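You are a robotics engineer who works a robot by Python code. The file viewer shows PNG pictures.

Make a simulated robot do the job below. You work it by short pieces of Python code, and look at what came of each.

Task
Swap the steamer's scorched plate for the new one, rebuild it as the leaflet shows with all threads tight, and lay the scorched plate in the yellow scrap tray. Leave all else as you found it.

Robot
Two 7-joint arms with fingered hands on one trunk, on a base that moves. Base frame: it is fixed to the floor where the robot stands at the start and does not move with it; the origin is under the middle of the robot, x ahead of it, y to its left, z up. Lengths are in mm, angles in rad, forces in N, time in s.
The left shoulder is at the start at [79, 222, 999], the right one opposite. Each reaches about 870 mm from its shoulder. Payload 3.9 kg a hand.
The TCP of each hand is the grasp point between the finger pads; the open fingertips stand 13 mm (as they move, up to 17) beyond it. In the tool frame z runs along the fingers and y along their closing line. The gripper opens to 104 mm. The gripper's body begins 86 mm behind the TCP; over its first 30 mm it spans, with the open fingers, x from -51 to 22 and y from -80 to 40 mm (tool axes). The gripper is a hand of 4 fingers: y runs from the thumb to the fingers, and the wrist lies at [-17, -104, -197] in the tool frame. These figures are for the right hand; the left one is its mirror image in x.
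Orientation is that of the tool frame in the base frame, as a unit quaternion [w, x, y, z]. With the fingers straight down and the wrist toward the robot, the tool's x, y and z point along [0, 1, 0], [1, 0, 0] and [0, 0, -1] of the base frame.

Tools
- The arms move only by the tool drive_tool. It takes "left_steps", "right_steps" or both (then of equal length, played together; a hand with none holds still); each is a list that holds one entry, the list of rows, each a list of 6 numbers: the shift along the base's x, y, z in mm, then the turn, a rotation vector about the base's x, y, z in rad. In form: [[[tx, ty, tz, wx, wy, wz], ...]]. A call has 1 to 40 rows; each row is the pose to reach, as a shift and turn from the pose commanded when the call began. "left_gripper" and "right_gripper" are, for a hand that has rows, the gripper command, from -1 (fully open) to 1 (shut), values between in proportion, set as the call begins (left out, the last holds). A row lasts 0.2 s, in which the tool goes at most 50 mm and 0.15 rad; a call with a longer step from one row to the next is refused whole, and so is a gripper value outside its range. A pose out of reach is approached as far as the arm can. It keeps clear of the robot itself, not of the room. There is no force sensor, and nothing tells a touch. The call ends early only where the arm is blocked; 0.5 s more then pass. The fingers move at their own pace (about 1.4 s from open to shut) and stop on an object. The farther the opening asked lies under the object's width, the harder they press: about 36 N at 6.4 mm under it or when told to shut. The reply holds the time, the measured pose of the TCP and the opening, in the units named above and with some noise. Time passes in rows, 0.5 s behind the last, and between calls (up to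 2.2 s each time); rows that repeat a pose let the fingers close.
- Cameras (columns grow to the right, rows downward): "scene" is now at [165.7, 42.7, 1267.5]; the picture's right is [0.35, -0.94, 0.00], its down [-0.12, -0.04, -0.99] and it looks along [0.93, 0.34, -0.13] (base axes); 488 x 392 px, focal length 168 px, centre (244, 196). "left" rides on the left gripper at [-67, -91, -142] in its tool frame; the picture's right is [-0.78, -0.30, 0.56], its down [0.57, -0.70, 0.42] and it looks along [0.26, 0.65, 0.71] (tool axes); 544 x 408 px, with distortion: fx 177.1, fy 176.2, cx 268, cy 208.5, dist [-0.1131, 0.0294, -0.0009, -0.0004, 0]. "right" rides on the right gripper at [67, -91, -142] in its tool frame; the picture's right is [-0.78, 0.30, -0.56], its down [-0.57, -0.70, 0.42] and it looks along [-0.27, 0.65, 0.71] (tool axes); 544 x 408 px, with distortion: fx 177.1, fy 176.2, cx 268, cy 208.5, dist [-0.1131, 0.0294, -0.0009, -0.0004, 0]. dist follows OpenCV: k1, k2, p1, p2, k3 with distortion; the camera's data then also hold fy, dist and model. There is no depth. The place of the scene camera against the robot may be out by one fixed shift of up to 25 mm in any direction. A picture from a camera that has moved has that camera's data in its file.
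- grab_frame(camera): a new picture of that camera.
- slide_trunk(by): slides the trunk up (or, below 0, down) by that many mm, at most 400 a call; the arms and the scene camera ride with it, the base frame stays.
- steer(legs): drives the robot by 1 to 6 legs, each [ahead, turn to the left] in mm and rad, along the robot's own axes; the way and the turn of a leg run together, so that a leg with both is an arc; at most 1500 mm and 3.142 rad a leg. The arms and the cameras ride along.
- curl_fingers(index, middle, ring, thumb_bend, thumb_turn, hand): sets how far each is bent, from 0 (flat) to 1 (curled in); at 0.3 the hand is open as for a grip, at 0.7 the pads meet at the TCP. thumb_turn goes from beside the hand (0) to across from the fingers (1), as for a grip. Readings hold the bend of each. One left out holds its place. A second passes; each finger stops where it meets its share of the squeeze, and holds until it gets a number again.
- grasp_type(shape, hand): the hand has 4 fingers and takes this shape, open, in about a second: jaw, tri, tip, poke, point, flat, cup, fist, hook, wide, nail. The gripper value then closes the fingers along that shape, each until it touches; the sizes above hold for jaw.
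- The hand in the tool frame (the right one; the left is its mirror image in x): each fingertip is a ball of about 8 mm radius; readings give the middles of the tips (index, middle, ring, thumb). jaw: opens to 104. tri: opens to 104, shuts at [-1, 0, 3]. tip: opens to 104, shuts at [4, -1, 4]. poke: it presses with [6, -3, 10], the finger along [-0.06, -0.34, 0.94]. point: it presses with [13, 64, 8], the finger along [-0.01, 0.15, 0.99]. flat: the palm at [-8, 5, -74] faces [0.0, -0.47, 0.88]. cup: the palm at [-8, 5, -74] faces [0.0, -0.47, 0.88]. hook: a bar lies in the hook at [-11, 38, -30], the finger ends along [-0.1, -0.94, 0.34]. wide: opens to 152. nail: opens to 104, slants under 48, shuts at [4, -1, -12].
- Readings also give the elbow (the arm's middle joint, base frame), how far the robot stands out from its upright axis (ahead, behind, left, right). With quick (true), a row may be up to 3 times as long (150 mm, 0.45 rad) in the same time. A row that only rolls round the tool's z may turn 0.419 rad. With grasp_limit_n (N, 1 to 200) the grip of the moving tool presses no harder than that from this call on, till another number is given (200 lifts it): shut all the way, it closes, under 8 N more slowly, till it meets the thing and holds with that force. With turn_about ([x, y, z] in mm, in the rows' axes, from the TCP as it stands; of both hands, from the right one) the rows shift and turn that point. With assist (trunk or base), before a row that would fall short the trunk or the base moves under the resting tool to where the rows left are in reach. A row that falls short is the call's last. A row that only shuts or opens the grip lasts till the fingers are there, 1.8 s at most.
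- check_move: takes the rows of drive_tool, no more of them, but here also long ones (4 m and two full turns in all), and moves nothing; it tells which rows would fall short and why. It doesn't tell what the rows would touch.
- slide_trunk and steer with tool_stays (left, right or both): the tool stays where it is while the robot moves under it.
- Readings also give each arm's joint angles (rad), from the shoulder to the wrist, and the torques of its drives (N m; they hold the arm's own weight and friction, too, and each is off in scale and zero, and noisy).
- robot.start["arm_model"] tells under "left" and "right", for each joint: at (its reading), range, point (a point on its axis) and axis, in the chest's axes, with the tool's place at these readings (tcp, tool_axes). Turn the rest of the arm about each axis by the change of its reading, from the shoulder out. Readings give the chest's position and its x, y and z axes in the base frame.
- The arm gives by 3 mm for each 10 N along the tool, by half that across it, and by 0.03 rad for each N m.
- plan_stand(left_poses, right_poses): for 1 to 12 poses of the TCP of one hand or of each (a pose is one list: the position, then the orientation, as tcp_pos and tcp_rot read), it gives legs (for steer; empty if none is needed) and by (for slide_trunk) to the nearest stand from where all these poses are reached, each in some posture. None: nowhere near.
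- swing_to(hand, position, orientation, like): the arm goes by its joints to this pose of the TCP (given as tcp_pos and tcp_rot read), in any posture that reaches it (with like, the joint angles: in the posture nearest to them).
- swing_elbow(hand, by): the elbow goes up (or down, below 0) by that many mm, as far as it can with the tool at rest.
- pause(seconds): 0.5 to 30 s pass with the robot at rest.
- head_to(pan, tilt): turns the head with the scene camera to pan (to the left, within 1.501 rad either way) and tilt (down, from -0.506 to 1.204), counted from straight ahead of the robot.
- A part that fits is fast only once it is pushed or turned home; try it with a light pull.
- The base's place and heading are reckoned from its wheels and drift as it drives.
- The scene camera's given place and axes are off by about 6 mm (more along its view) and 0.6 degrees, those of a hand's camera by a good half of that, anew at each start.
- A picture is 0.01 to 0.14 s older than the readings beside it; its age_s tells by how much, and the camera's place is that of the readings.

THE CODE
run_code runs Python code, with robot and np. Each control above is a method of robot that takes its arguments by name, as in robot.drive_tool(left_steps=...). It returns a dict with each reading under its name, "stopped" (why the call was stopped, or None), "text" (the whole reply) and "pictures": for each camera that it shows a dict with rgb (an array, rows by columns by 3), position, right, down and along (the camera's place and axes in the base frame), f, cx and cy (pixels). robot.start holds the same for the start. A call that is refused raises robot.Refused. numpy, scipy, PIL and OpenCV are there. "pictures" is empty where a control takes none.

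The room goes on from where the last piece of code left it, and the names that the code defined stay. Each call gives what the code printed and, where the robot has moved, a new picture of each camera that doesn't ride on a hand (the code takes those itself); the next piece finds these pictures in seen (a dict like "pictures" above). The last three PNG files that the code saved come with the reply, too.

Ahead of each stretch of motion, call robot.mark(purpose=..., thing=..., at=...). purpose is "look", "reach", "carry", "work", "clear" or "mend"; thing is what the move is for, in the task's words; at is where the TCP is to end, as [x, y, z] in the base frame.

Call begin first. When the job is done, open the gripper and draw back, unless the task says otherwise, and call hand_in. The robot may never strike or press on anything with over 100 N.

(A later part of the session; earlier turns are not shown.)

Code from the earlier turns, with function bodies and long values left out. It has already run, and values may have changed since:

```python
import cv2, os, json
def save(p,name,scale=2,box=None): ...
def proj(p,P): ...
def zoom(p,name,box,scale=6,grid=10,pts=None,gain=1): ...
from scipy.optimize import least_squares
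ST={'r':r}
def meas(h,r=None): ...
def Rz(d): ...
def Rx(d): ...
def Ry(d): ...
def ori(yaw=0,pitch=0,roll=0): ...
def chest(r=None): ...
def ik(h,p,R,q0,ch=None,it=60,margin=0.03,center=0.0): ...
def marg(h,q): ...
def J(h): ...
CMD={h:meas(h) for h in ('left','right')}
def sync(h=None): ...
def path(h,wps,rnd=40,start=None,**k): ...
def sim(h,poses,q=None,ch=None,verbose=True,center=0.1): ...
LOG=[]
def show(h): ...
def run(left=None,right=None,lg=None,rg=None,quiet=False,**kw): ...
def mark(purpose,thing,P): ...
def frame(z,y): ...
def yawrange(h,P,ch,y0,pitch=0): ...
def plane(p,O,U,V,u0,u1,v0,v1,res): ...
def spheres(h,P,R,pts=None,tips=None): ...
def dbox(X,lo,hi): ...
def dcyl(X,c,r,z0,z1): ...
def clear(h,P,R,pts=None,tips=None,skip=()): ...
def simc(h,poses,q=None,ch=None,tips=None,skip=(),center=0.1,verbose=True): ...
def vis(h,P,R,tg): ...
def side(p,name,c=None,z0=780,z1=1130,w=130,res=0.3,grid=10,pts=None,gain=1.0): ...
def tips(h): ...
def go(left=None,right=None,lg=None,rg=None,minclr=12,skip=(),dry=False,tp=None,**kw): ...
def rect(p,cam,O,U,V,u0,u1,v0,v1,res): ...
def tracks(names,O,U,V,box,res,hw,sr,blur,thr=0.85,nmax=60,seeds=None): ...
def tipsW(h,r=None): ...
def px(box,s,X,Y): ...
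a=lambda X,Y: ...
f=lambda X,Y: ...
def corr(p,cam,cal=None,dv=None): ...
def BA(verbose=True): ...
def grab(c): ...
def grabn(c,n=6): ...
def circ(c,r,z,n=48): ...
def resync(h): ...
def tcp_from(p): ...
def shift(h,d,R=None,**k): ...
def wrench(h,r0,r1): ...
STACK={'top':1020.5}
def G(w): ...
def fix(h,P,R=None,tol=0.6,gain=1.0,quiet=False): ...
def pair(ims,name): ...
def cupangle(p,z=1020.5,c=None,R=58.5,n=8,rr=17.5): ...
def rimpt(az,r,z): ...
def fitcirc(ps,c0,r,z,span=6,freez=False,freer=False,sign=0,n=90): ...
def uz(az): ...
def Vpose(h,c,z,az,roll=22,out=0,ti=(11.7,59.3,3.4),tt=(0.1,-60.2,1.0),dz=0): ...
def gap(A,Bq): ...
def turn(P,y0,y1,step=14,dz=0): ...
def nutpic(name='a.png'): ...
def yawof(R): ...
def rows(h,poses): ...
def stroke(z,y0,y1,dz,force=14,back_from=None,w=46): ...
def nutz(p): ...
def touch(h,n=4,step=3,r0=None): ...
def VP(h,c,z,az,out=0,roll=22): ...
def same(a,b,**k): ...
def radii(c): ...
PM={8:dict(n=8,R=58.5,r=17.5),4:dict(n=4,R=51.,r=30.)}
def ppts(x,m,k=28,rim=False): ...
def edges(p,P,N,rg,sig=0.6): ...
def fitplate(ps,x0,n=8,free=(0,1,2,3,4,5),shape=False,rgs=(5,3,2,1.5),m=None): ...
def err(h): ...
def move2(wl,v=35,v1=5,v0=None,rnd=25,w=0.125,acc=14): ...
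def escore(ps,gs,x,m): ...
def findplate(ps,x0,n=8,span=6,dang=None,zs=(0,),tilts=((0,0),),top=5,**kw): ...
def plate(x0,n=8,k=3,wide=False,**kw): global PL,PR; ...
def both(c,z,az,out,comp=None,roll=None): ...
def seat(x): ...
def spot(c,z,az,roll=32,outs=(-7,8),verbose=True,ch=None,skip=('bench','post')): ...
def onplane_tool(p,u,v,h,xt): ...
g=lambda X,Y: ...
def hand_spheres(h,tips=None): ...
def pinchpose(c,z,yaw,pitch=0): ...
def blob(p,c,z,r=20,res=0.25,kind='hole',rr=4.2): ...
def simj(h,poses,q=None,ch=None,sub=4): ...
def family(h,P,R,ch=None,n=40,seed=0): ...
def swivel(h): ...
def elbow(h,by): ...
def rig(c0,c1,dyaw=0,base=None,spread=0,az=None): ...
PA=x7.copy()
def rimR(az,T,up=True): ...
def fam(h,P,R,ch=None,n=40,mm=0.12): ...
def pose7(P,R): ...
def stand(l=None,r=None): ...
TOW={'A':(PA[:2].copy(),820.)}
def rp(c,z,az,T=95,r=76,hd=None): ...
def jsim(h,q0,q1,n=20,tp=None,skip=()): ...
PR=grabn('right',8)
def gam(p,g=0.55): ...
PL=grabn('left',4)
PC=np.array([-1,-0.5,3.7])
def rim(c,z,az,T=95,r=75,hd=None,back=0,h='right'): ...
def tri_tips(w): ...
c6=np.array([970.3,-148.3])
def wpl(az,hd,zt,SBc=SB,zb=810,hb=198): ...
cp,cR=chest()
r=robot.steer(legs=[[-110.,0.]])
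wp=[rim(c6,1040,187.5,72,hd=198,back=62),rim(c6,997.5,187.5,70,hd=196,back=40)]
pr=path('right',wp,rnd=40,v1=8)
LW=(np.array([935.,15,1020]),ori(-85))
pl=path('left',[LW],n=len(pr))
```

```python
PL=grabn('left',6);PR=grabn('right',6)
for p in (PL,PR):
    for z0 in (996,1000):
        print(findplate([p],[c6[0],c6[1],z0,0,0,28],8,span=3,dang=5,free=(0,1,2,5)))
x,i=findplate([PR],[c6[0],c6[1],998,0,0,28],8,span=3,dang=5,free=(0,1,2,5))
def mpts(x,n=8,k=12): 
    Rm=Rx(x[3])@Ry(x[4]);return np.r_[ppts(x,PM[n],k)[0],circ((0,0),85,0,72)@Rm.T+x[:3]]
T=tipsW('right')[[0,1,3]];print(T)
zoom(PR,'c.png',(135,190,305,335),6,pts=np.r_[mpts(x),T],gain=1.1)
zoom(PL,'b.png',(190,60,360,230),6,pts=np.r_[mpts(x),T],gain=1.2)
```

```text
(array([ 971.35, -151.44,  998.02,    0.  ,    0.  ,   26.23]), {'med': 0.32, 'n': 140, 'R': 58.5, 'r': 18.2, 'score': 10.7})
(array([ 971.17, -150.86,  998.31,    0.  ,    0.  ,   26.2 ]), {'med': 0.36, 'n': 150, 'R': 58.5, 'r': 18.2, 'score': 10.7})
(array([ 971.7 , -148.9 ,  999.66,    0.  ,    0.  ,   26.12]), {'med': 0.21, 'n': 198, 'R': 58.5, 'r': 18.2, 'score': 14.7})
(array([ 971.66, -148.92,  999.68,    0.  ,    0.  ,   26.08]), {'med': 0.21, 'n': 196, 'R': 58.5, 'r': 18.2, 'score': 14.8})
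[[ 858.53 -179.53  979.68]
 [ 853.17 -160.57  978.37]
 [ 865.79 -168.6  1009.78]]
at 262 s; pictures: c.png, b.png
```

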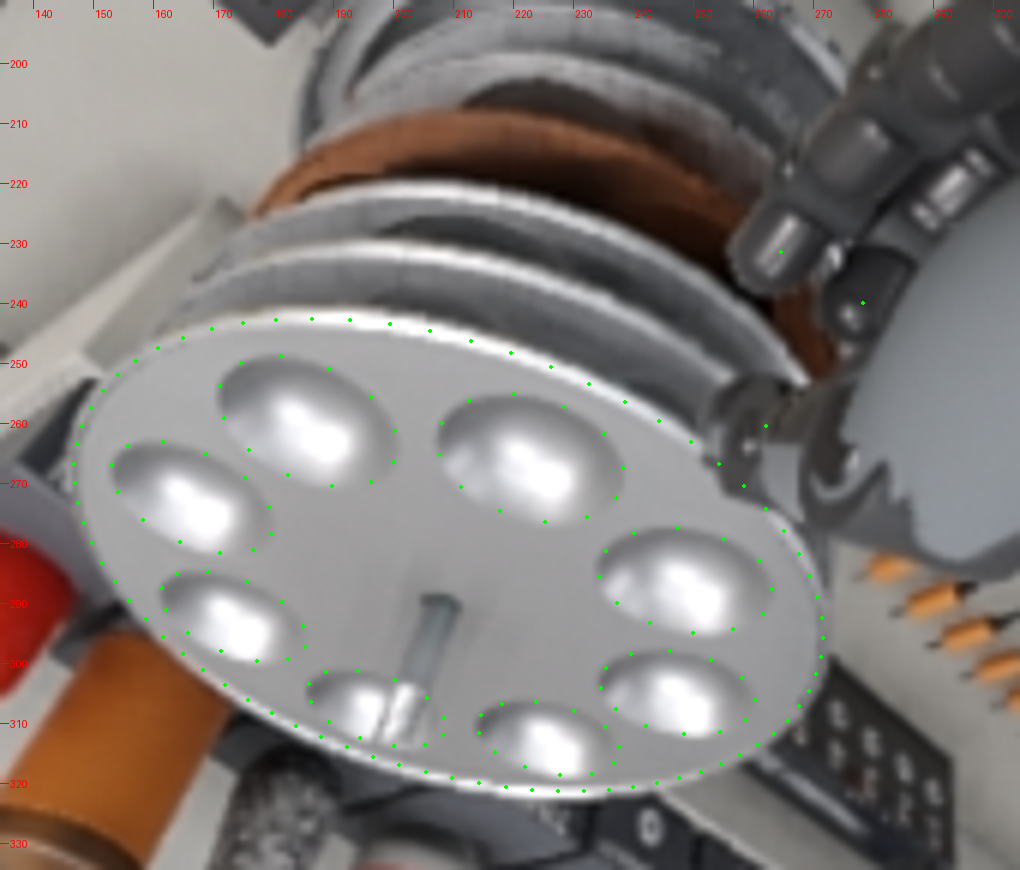

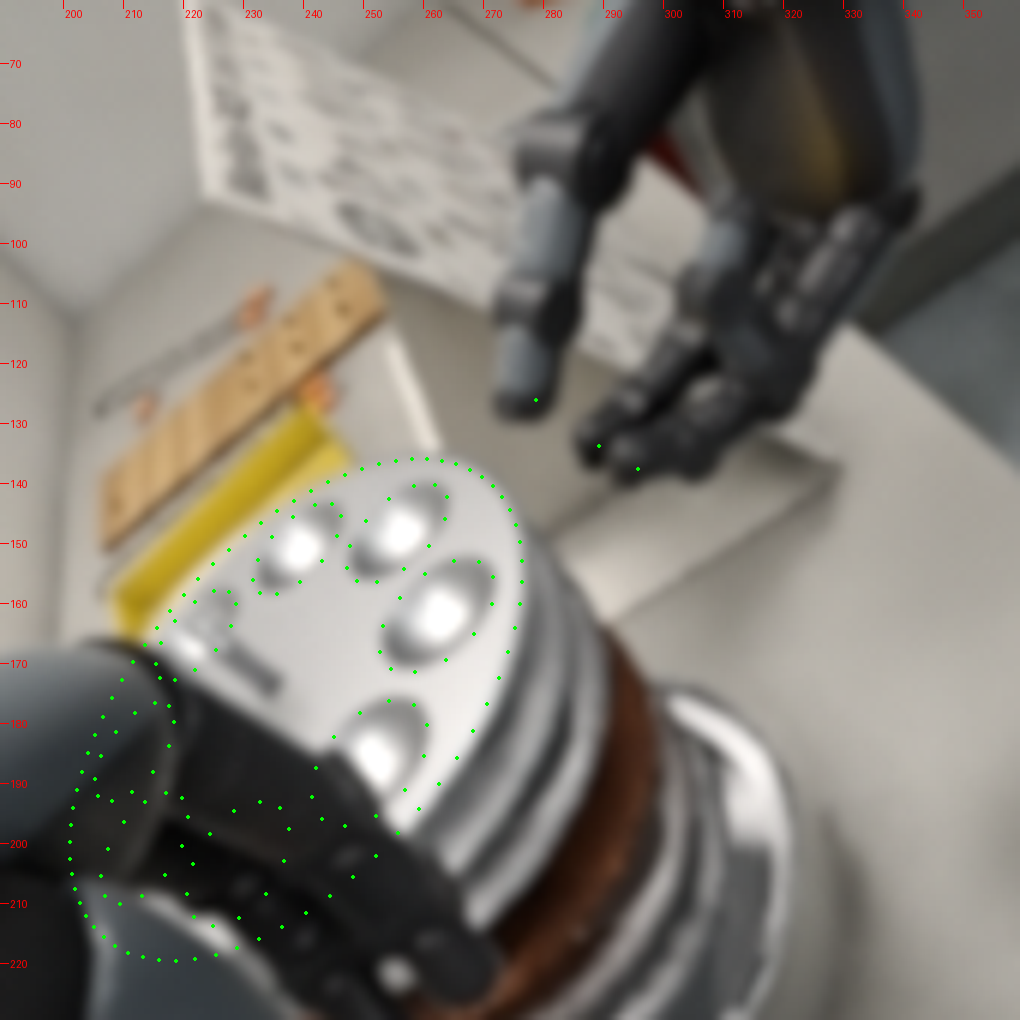

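```python
print(findplate([PL],PA,8,span=3,dang=3,free=(0,1,2,5)),PA)
print(ST['r']['chest axes'],[ (r['clock'],r['chest position'],r['chest axes'][2]) for r in LOG[-6:]])
pts=np.concatenate([circ(x[:2],85,x[2]-d,90) for d in (0,22,44,76,108)])
zoom(PR,'c.png',(165,185,285,275),9,pts=pts,gain=1.1)
side(PR,'b.png',c=x[:2],z0=900,z1=1060,w=110,res=0.22)
```

```text
(array([776.67,  54.21, 820.56,   0.14,   0.07,  73.92]), {'med': 0.24, 'n': 224, 'R': 58.5, 'r': 18.2, 'score': 25.0}) [775.14  53.99 819.61   0.14   0.07  74.17]
[[0.9082, 0.4186, -0.0002], [-0.4186, 0.9082, -0.0001], [0.0001, 0.0002, 1.0]] [(232.4, [504.9, -99.6, 1256.1], [-0.0002, 0.0, 1.0]), (236.4, [505.1, -99.4, 1256.2], [0.0, 0.0002, 1.0]), (237.2, [505.1, -99.5, 1256.2], [0.0, 0.0001, 1.0]), (238.9, [505.2, -99.4, 1256.2], [0.0001, 0.0002, 1.0]), (241.3, [505.3, -99.4, 1255.8], [0.0002, 0.0, 1.0]), (261.7, [403.6, -145.9, 1257.7], [0.0001, 0.0002, 1.0])]
at 262 s; pictures: c.png, b.png
```

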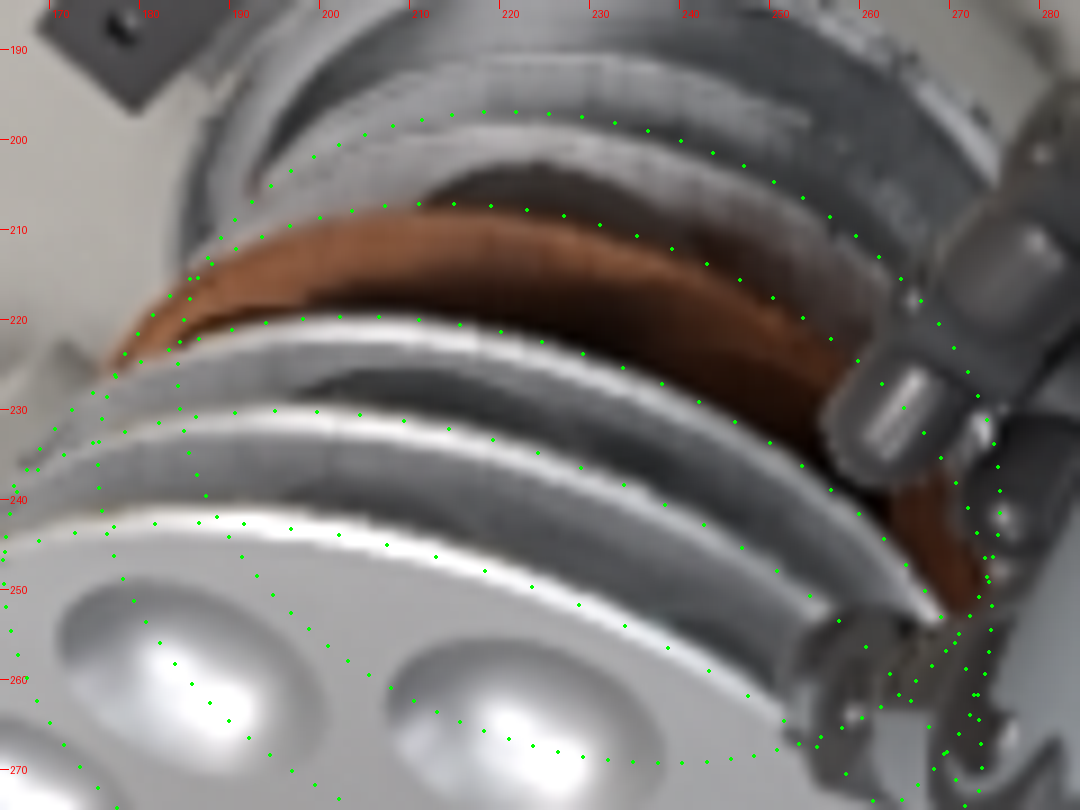

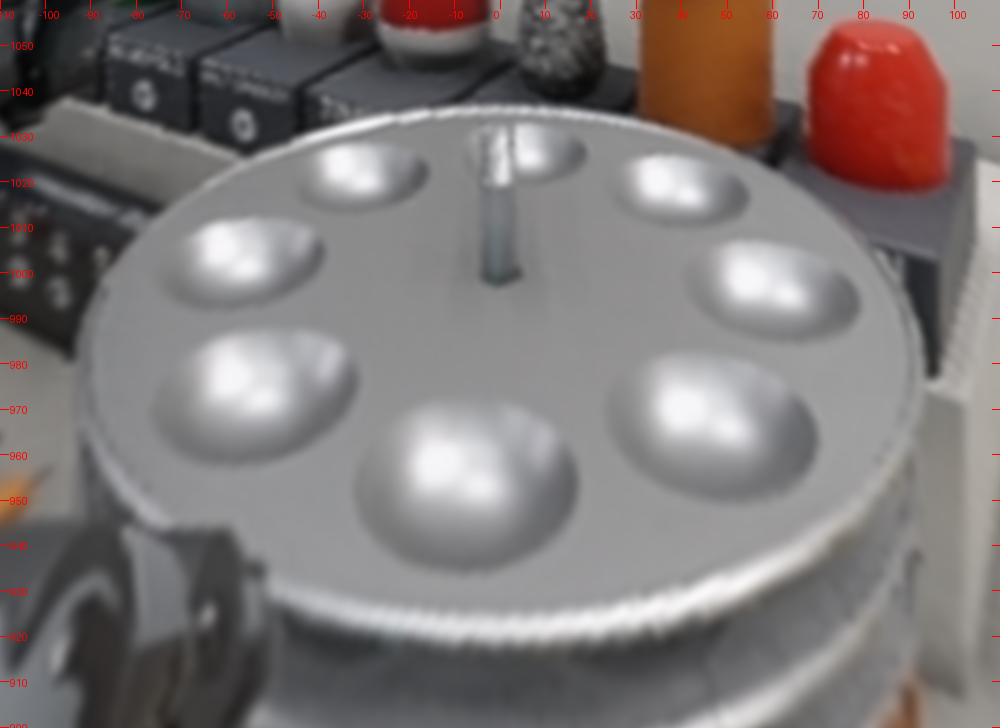

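```python
x6=x;c6=x6[:2];AX=np.array([971.5,-148.8]);STACK['top']=1000;TOW['A']=(np.array([776.7,54.2]),821.)
az6=183.6;hd6=193;e=err('right')
P,R=rim(c6,1002,az6,70,hd=hd6,back=17)
pr=path('right',[(P-e,R)],v=10,v0=6,v1=4)
go(right=pr,tp={'right':tri_tips(12)},minclr=-2);T=tipsW('right')[[0,1,3]];print(tips('right')[[0,1,3]].ravel(),T,np.linalg.norm(T[:,:2]-c6,axis=1))
PL=grabn('left',4);PR=grabn('right',4);x,i=fitplate([PR],x6,8,free=(0,1,2,5));print(x,i)
zoom(PR,'c.png',(200,190,310,300),9,pts=np.r_[circ(x[:2],85,x[2]-1,120),circ(x[:2],85,x[2]-23,120),T],gain=1.3)
zoom(PL,'b.png',(230,90,330,180),10,pts=np.r_[T],gain=1.2)
```

```text
sim right 3 err 0.0 margin 0.61 q [ 1.32  0.35 -1.47  1.74  0.72 -1.36 -1.59] elbow [ 678. -524. 1202.] {'stack': (5, 0, 2)}
right t 262.8 P [ 875.77 -159.17 1004.9 ] dP [ 2.52  0.6  -0.19] dR [-0.12  0.27  0.13] open 12.7 q [ 1.21  0.31 -1.37  1.72  0.64 -1.43 -1.68] tq [15.01  1.45  8.27  4.2  -1.46  0.11  0.01]
[  8.4  13.4   4.5 -11.1  14.1   3.1   0.3 -13.1   2.5] [[ 877.27 -167.47  990.78]
 [ 871.32 -148.83  990.59]
 [ 882.54 -157.89 1016.32]] [ 96.31 100.44  89.67]
[ 971.38 -150.33 1000.09    0.      0.     26.18] {'med': 0.19, 'n': 203, 'R': 58.5, 'r': 18.2}
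at 263 s; pictures: scene, c.png, b.png
```

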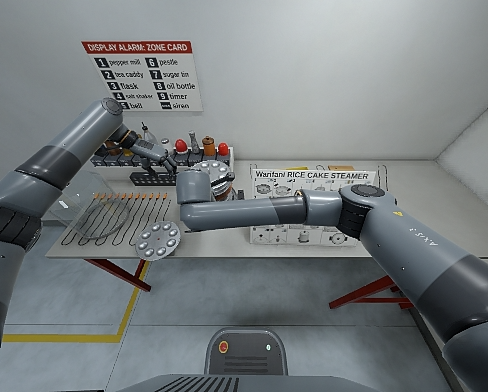

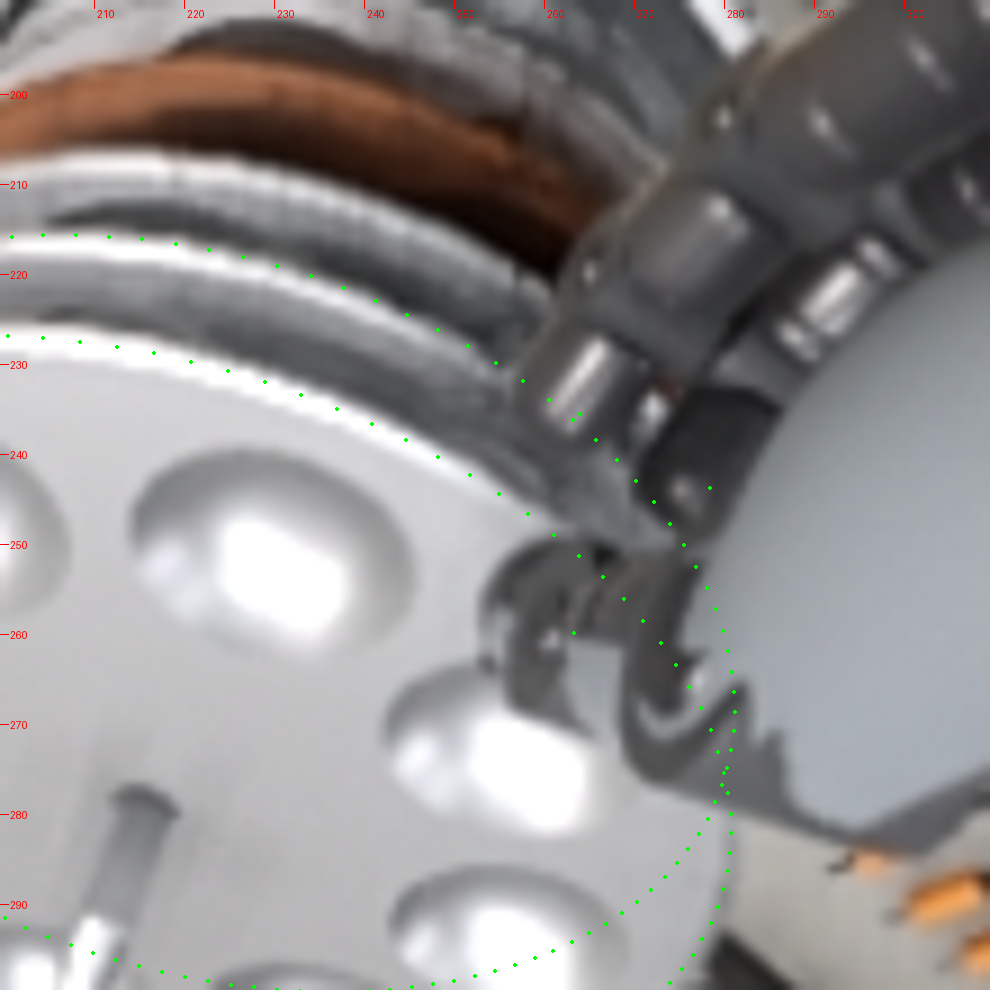

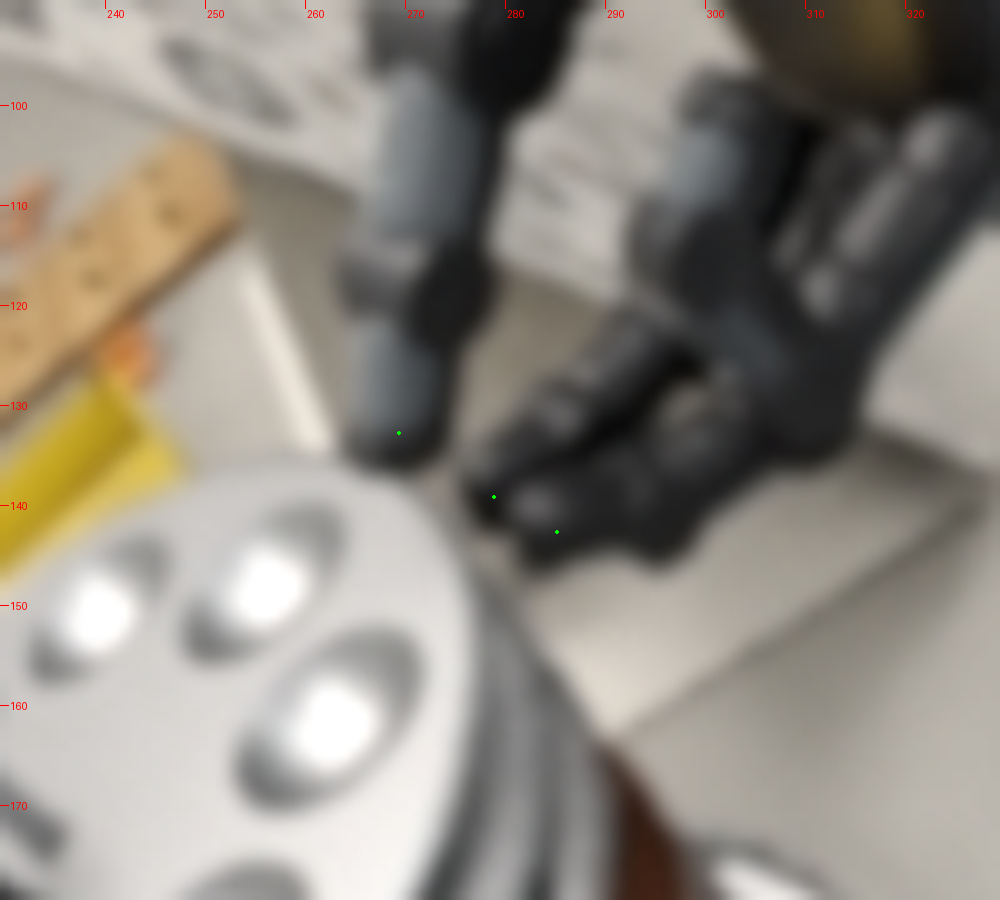

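```python
P,R=CMD['right'];r0=ST['r']
pr=path('right',[(P-3*uz(hd6)+[0,0,-2.4],R),(P-19.5*uz(hd6)+[0,0,-2.4],R)],rnd=2,v=6,v0=3,v1=3)
r=run(right=pr);T=tipsW('right')[[0,1,3]];print(wrench('right',r0,r)[0],tips('right')[[0,1,3]].ravel(),T,np.linalg.norm(T[:,:2]-c6,axis=1))
PL=grabn('left',4);PR=grabn('right',4);x,i=fitplate([PR],x6,8);print(x,i)
zoom(PR,'c.png',(200,190,310,300),9,pts=np.r_[T],gain=1.3)
zoom(PL,'b.png',(230,90,330,180),10,pts=np.r_[T],gain=1.2)
```

```text
right t 264.1 P [ 893.31 -155.23 1002.5 ] dP [ 1.07  0.16 -0.19] dR [-0.16  0.27 -0.09] open 10.8 q [ 1.22  0.28 -1.36  1.64  0.66 -1.39 -1.72] tq [15.35  1.33  8.21  3.19 -1.34  0.14 -0.08]
[ 1.7  0.7 -1. ] [  8.   13.8   4.4 -11.1  14.1   3.1   0.2 -14.3   3. ] [[ 894.46 -163.2   988.04]
 [ 888.9  -144.88  988.18]
 [ 900.93 -153.66 1014.87]] [78.62 82.96 70.99]
[ 984.3  -145.02  992.59    4.01   -8.15   23.52] {'med': 0.39, 'n': 119, 'R': 58.5, 'r': 18.2}
at 264 s; pictures: scene, c.png, b.png
```

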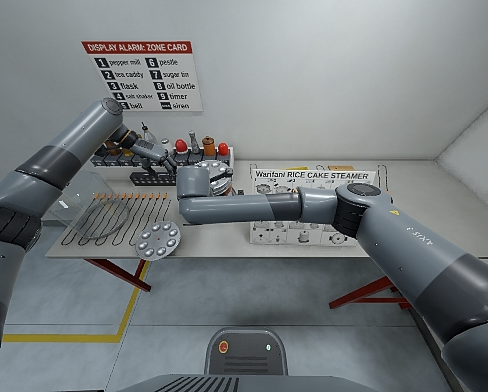

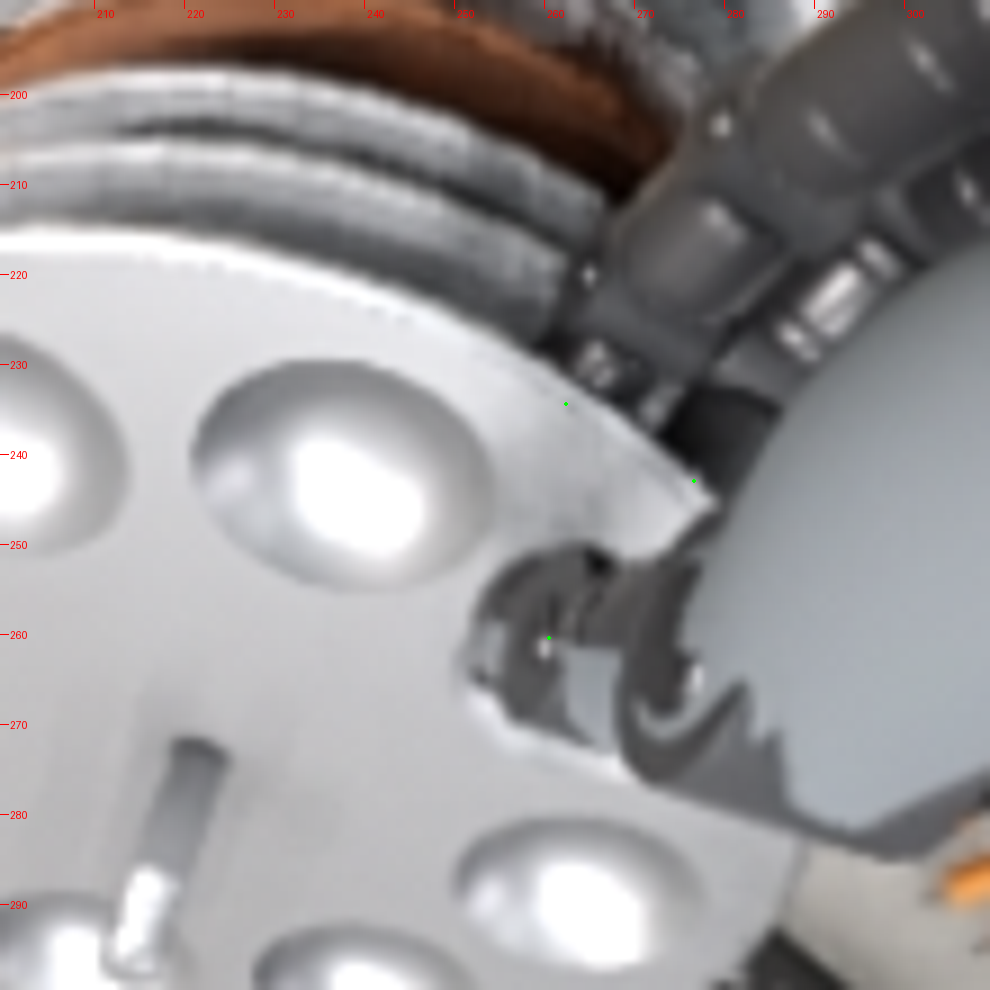

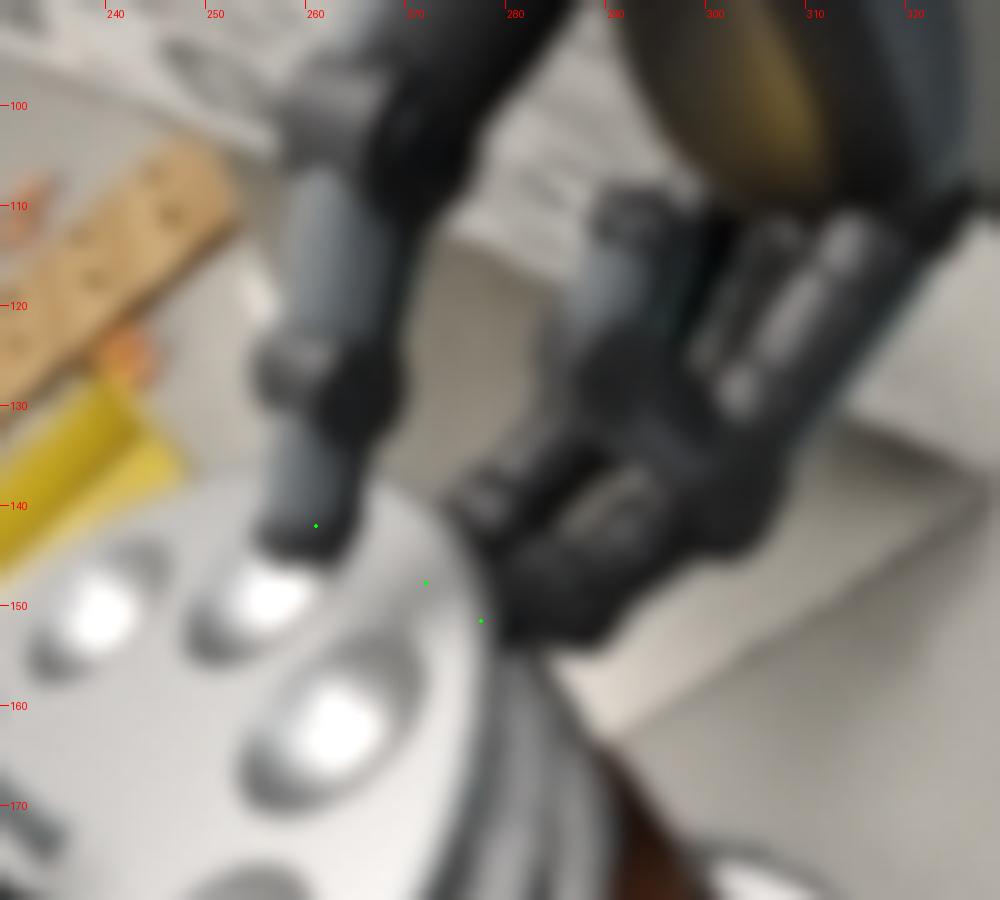

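```python
for ps in ([PR],[PL,PR]):
    print(findplate(ps,x6,8,span=3,dang=3,tilts=((0,0),(0,-2),(0,2)),zs=(-2,0,2)))
x,i=findplate([PR],x6,8,span=3,dang=3,tilts=((0,0),(0,-2),(0,2)),zs=(-2,0,2))
zoom(PR,'c.png',(135,170,315,335),6,pts=np.r_[mpts(x),T],gain=1.1)
```

```text
(array([ 970.94, -148.13,  998.08,   -0.38,   -1.28,   26.05]), {'med': 0.22, 'n': 204, 'R': 58.5, 'r': 18.2, 'score': 15.1})
(array([ 969.76, -148.9 ,  999.38,   -0.25,   -0.5 ,   26.3 ]), {'med': 0.33, 'n': 333, 'R': 58.5, 'r': 18.2, 'score': 25.4})
at 264 s; pictures: c.png
```

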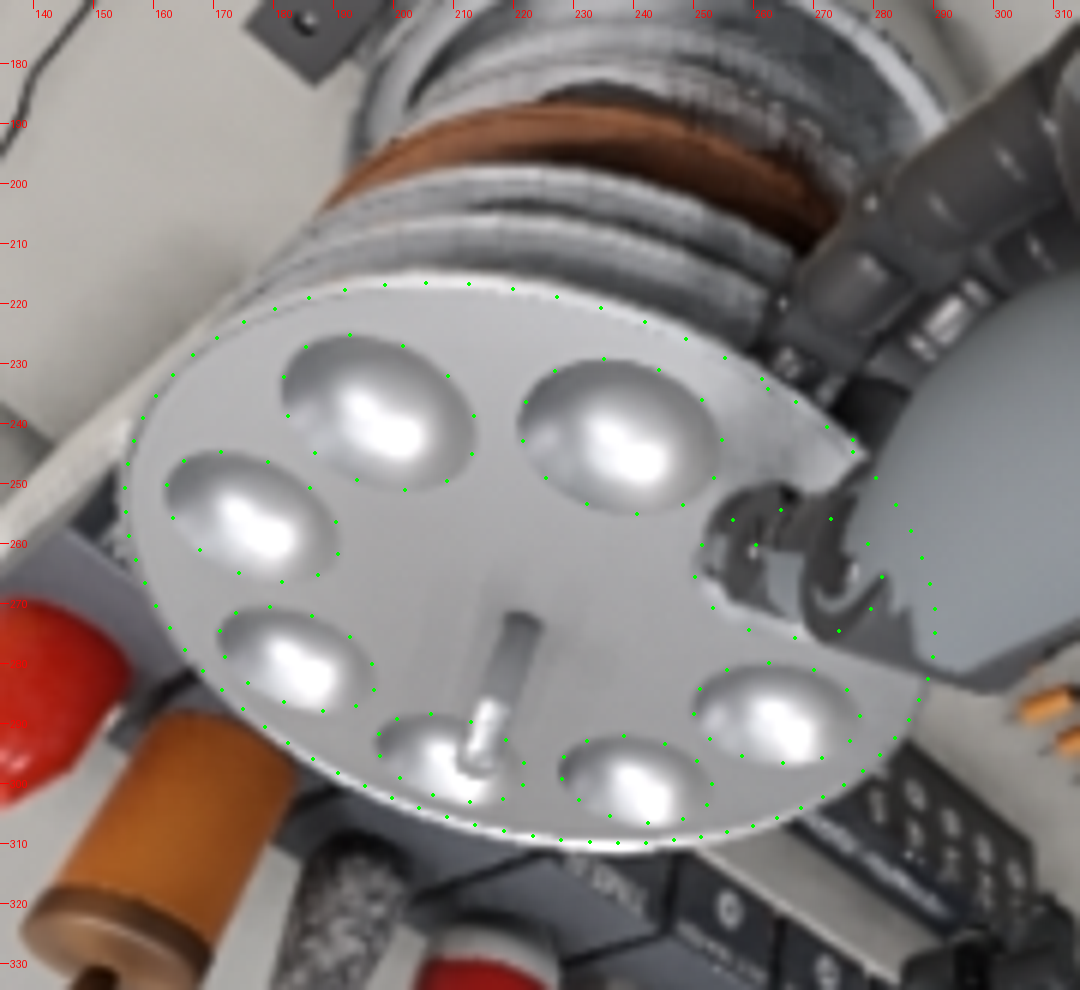

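```python
def pc_of(h,pose=None):
    P,R=pose or CMD[h];return P+R@(PC*([1,1,1] if h=='right' else [-1,1,1]))
def at_pc(X,hd,T,h='right'):
    R=rimR(hd,T);return np.array(X,float)-R@(PC*([1,1,1] if h=='right' else [-1,1,1])),R
r0=ST['r'];X=pc_of('right')
r=run(rg=1,grasp_limit_n=5);print(tips('right')[[0,1,3]].ravel())
pr=path('right',[at_pc(X+[0.5,0,-1.5],188,94)],w=0.09,v=10,v0=4,v1=4)
r=go(right=pr,tp={'right':tri_tips(3)},minclr=-30)
T=tipsW('right')[[0,1,3]];print(wrench('right',r0,r)[0],tips('right')[[0,1,3]].ravel(),T,np.linalg.norm(T[:,:2]-c6,axis=1))
PL=grabn('left',4);PR=grabn('right',4)
for ps in ([PR],[PL,PR]):
    x,i=findplate(ps,x6,8,span=3,dang=5,tilts=((0,0),(0,-3),(0,3)),zs=(-2,0,2));print(x,i)
zoom(PR,'c.png',(135,140,335,335),5,pts=np.r_[mpts(x),T],gain=1.1)
zoom(PL,'b.png',(200,80,330,200),8,pts=np.r_[T],gain=1.2)
```

```text
right t 265.4 P [ 893.76 -155.21 1002.2 ] dP [ 1.51  0.17 -0.49] dR [-0.15  0.25 -0.02] open 0.8 q [ 1.22  0.28 -1.36  1.64  0.66 -1.39 -1.72] tq [15.47  0.84  8.23  3.52 -1.32  0.07  0.02]
[  7.2   6.5   4.3 -10.8   6.1   3.5   0.   -8.4   2. ]
sim right 5 err 0.0 margin 0.64 q [ 1.2   0.25 -1.62  1.6   0.14 -1.37 -1.33] elbow [ 662. -508. 1156.] {'stack': (-18, 6, 4), 'post': (62, 18, 0)}
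right t 267.4 P [ 894.37 -156.04  998.6 ] dP [ 1.77 -0.95 -1.04] dR [-0.05  0.3   0.03] open 0.8 q [ 1.16  0.24 -1.58  1.58  0.12 -1.36 -1.37] tq [14.42  1.46  8.05  3.47 -1.43 -0.28 -0.02]
[-2.7 -2.2  0.8] [  7.2   6.5   4.3 -10.8   5.6   2.9   0.   -8.4   2. ] [[ 900.04 -162.51  992.39]
 [ 896.08 -144.89  993.2 ]
 [ 895.81 -155.84 1007.11]] [73.01 75.78 76.27]
[ 973.34 -153.08 1003.38    0.83   -2.65   21.64] {'med': 0.38, 'n': 133, 'R': 58.5, 'r': 18.2, 'score': 14.2}
[ 976.58 -151.9  1002.22    0.2    -4.4    19.58] {'med': 0.51, 'n': 254, 'R': 58.5, 'r': 18.2, 'score': 22.9}
at 267 s; pictures: scene, c.png, b.png
```

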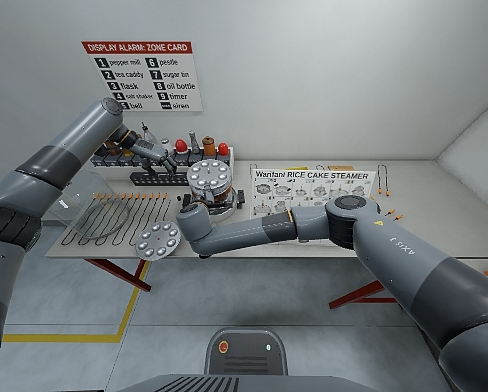

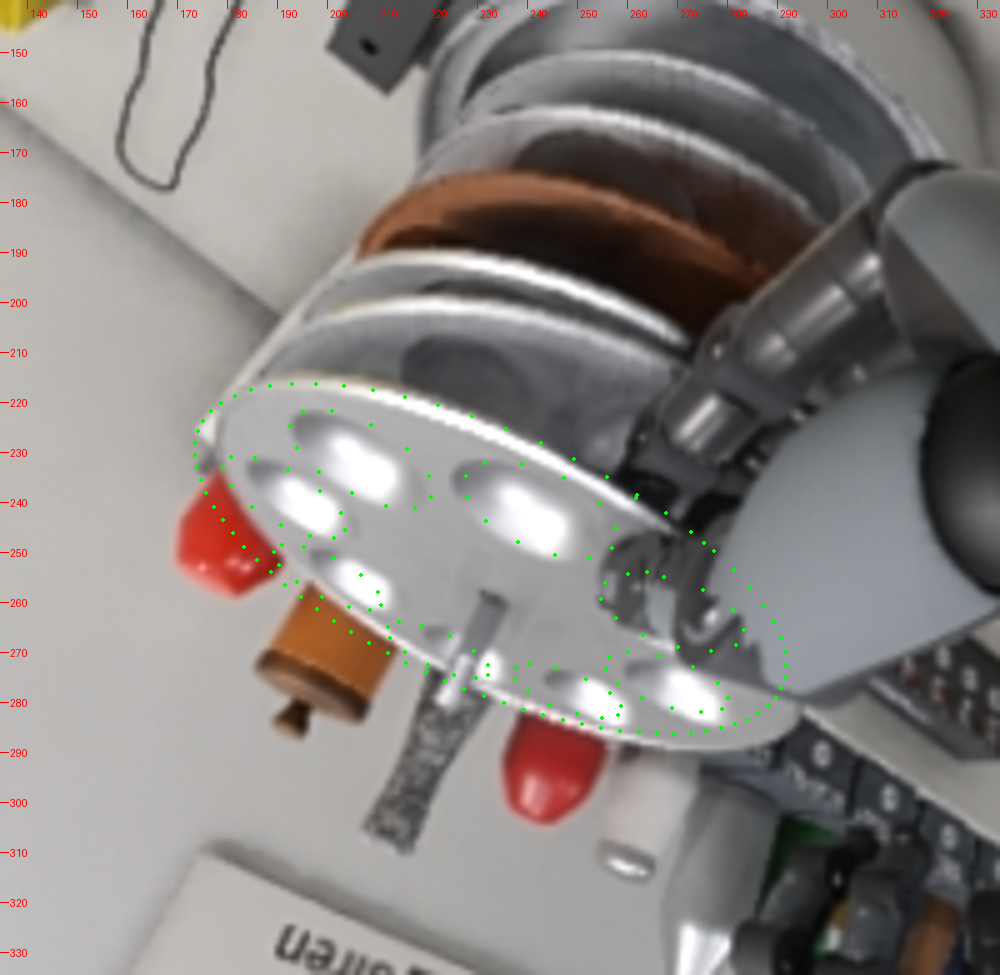

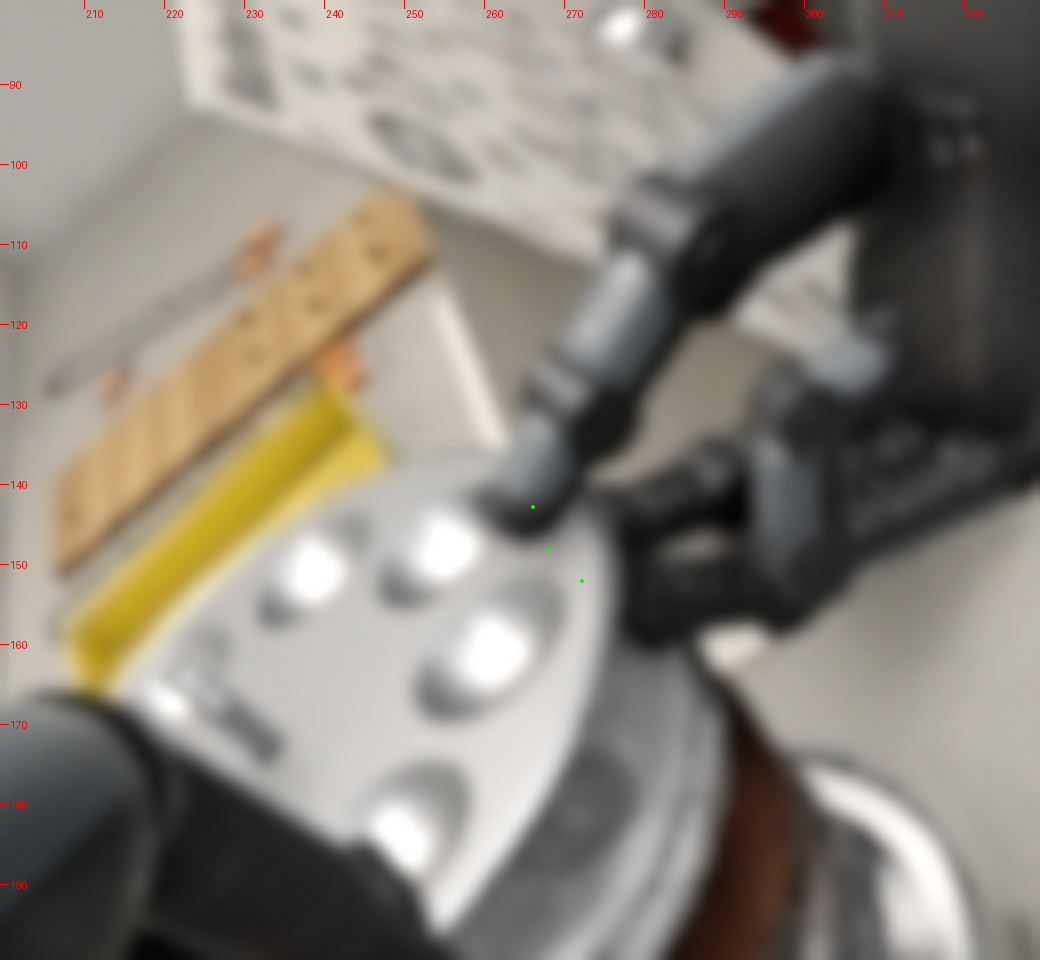

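```python
r0=ST['r'];mark('carry','plate 6',CMD['right'][0]+[0,0,50])
r=run(rg=1,grasp_limit_n=36,quiet=True);print(tips('right')[[0,1,3]].ravel())
X=pc_of('right')
pr=path('right',[at_pc(X+[0,0,14],188,96)],v=6,v0=3,v1=3)
r=run(right=pr);T=tipsW('right')[[0,1,3]];print(wrench('right',r0,r),tips('right')[[0,1,3]].ravel(),T)
PL=grabn('left',4);PR=grabn('right',4);PS=grabn('scene',4)
zoom(PR,'c.png',(135,140,335,335),5,gain=1.1)
zoom(PL,'b.png',(190,80,330,220),7,gain=1.2)
```

```text
[  7.2   6.5   4.3 -10.9   4.9   3.3   0.   -7.    1.8]
right t 269.0 P [ 894.82 -156.25 1013.2 ] dP [ 2.2  -1.16 -0.31] dR [0.15 0.52 0.36] open 0.0 q [ 1.18  0.26 -1.58  1.61  0.1  -1.38 -1.36] tq [16.56  2.25  9.15  2.85 -1.87 -0.51 -0.07]
(array([2.3, 0. , 2.4]), array([ 2.14,  0.79,  1.1 , -0.62, -0.44, -0.23, -0.05])) [  7.2   6.5   4.3 -10.9   4.9   3.3   0.7  -5.5   2.1] [[ 900.72 -162.64 1007.11]
 [ 896.95 -144.9  1008.68]
 [ 896.47 -156.74 1018.87]]
at 269 s; pictures: scene, c.png, b.png
```

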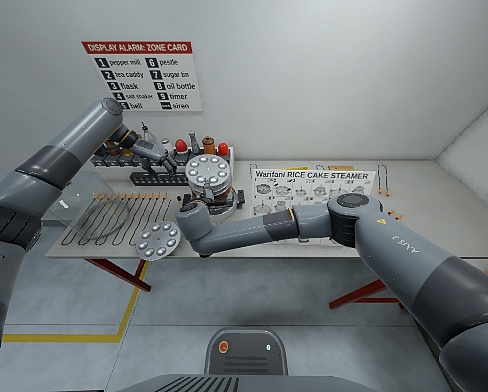

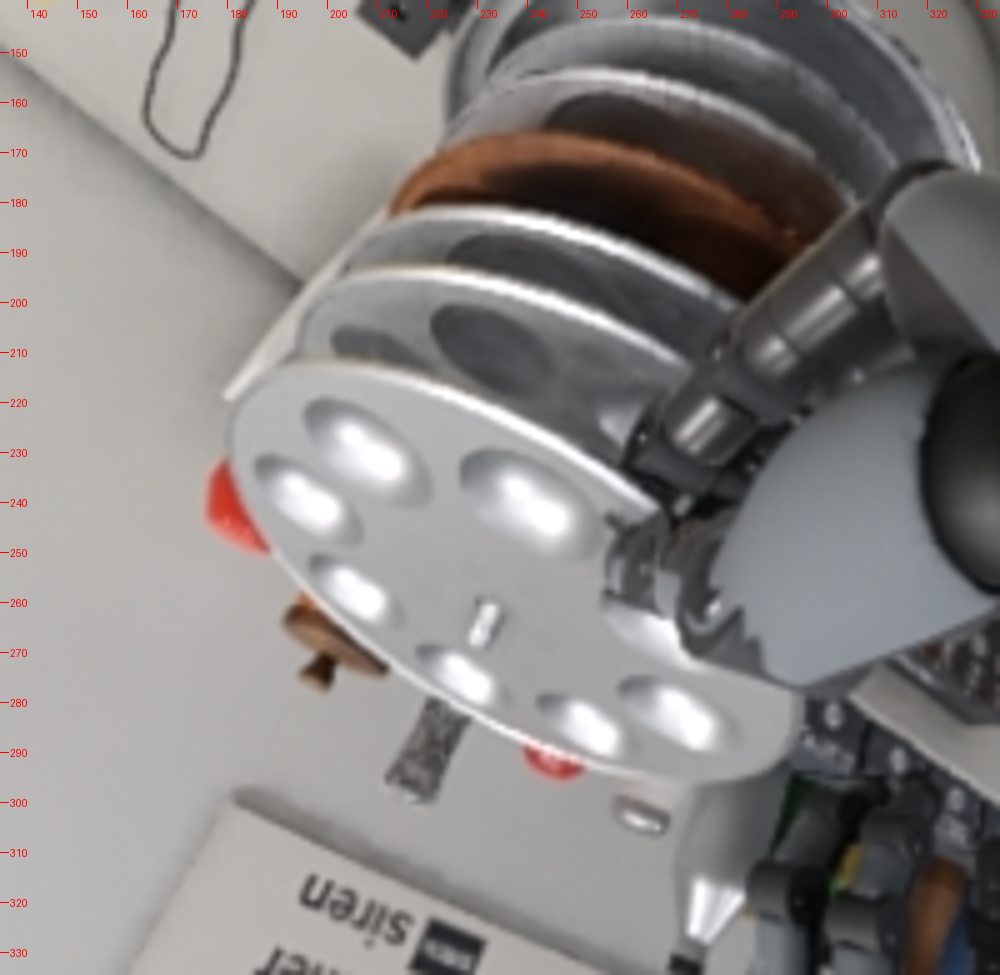

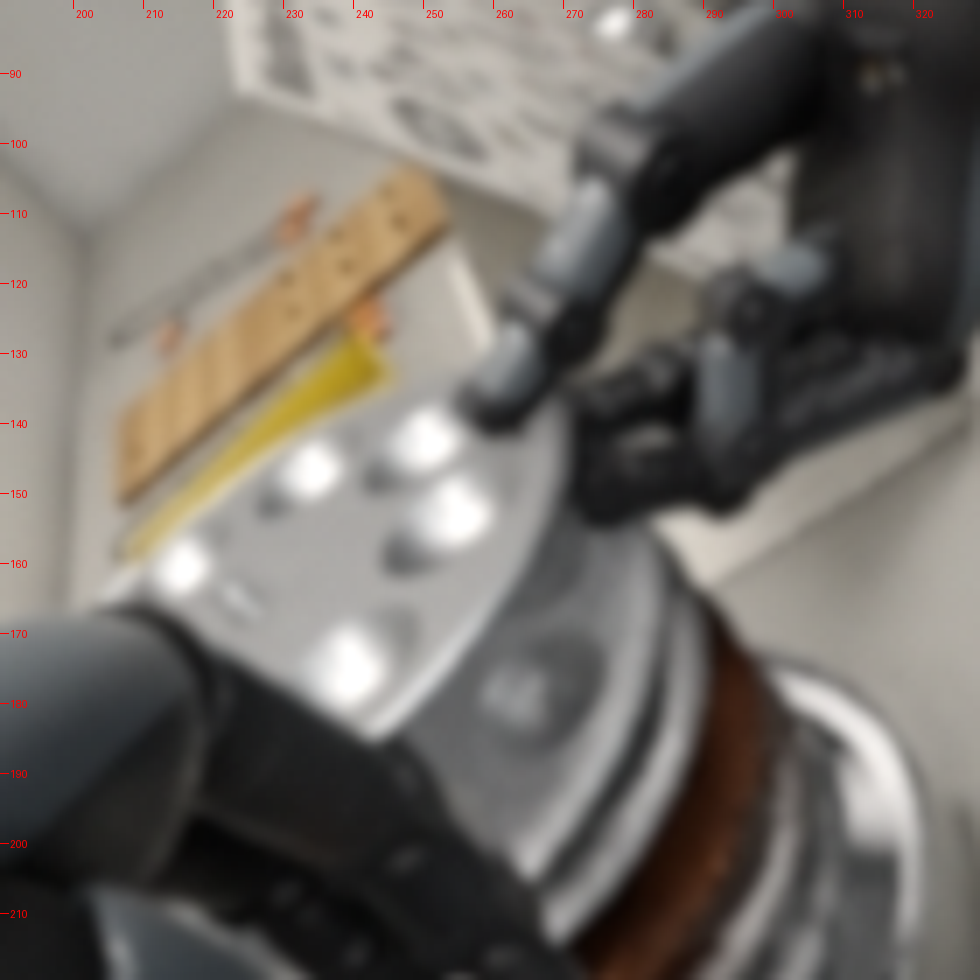

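```python
RRIM=86.6
def ppts(x,m,k=28,rim=True):
    t=np.linspace(0,2*np.pi,k,endpoint=False);u=np.c_[np.cos(t),np.sin(t),0*t];P=[];N=[]
    for j in range(m['n']):
        P.append(m['R']*uz(j*360/m['n'])+m['r']*u);N.append(u)
    if rim:
        t=np.linspace(0,2*np.pi,int(k*m['n']*0.6),endpoint=False);u=np.c_[np.cos(t),np.sin(t),0*t];P.append(RRIM*u+[0,0,-1]);N.append(u)
    Rm=Rx(x[3])@Ry(x[4])@Rz(x[5]);return np.concatenate(P)@Rm.T+x[:3],np.concatenate(N)@Rm.T
def occl():
    S=[]
    for h in ('left','right'):
        s=spheres(h,*meas(h),tips=tips(h));s=s[:-3].copy();s[:,3]*=1.15;S.append(s)
        P,R=meas(h);sx=1 if h=='right' else -1
        S.append(np.array([np.r_[P+R@np.array([sx*x,y,z]),r] for x,y,z,r in ((5,-40,-70,22),(5,-45,-90,25),(3,-30,-50,16))]))
    return np.concatenate(S)
def visible(p,P,S):
    o=p['position'];d=P-o;L=np.linalg.norm(d,axis=1);d=d/L[:,None];c=S[:,:3]-o;t=d@c.T
    dist2=(c*c).sum(1)[None]-t*t
    return ~((dist2<S[:,3]**2)&(t>0)&(t<L[:,None]-2)).any(1)
def fit2(ps,x0,n=8,free=(0,1,2,3,4,5),rgs=(4,2.5,1.5),S=None,shape=False,m=None):
    m=dict(m or PM[n]);x=np.array(x0,float);free=list(free);k=24 if n==8 else 44
    for rg in rgs:
        P,N=ppts(x,m,k);E=[]
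        for p in ps:
            e,nn,ok=edges(p,P,N,rg);E.append((e,nn,ok&visible(p,P,S)))
        def f(y):
            xx=x.copy();xx[free]=y[:len(free)];mm=dict(m)
            if shape:mm['R'],mm['r']=y[-2:]
            P,_=ppts(xx,mm,k);return np.concatenate([(((proj(p,P)-e)*nn).sum(1))[ok] for p,(e,nn,ok) in zip(ps,E)])
        o=least_squares(f,np.r_[x[free],[m['R'],m['r']] if shape else []],loss='cauchy',f_scale=0.4 if rg<3.5 else 1.);x[free]=o.x[:len(free)]
        if shape:m['R'],m['r']=o.x[-2:]
    return x,dict(med=round(float(np.median(np.abs(o.fun))),2),n=len(o.fun),good=int((np.abs(o.fun)<0.5).sum()),**({'R':m['R'],'r':m['r']} if shape else {}))
def find2(ps,x0,n=8,sd=(3,3,3,3,3,4),N=1500,top=8,free=(0,1,2,3,4,5),seed=0,**kw):
    S=occl();m=PM[n];g=np.random.default_rng(seed);x0=np.array(x0,float);sd=np.array(sd,float)*[i in free for i in range(6)]
    gs=[cv2.GaussianBlur(np.asarray(p['rgb'],np.float32).mean(2),(0,0),1.2) for p in ps]
    V=[visible(p,ppts(x0,m,16 if n==8 else 30)[0],S) for p in ps]
    def sc(x):
        P,Nn=ppts(x,m,16 if n==8 else 30);s=0
        for p,gi,v_ in zip(ps,gs,V):
            v=[cv2.remap(gi,*proj(p,P+Nn*d).astype(np.float32).T[:,None,:],cv2.INTER_LINEAR)[0] for d in (-2,2)]
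            s+=(np.minimum(np.abs(v[1]-v[0]),22)*v_).mean()
        return s
    X=np.r_[[x0],x0+g.normal(size=(N,6))*sd];s=np.array([sc(x) for x in X])
    X=np.concatenate([x+g.normal(size=(40,6))*np.minimum(sd*.4,1.5) for x in X[np.argsort(-s)[:12]]]);s=np.array([sc(x) for x in X])
    out=[fit2(ps,x,n,free,S=S,**kw) for x in X[np.argsort(-s)[:top]]];out.sort(key=lambda o:-o[1]['good'])
    return out[0][0],dict(out[0][1],spread=np.abs(out[1][0]-out[0][0]).max().round(1))
def mpts(x,n=8,k=12): return ppts(x,PM[n],k if n==8 else 2*k)[0]
import time;t0=time.time()
for ps in ([PR],[PL,PR],[PL,PR,PS]):
    x,i=find2(ps,[971.5,-149,1019,4,-4,24]);print(x,i,time.time()-t0)
x,i=find2([PR],x)
zoom(PR,'c.png',(160,190,310,310),7,pts=mpts(x),gain=1.1)
zoom(PL,'b.png',(190,80,330,220),7,pts=mpts(x),gain=1.2)
```

```text
[ 973.76 -148.27 1023.19    8.54   -5.73   26.8 ] {'med': 0.27, 'n': 199, 'good': 136, 'spread': np.float64(0.5)} 4.284106254577637
[ 971.66 -148.56 1023.68    8.47   -5.54   27.14] {'med': 0.32, 'n': 296, 'good': 202, 'spread': np.float64(0.1)} 10.358490943908691
[ 971.33 -148.69 1022.78    7.77   -4.54   27.19] {'med': 0.26, 'n': 510, 'good': 385, 'spread': np.float64(0.1)} 17.17660903930664
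at 269 s; pictures: c.png, b.png
```

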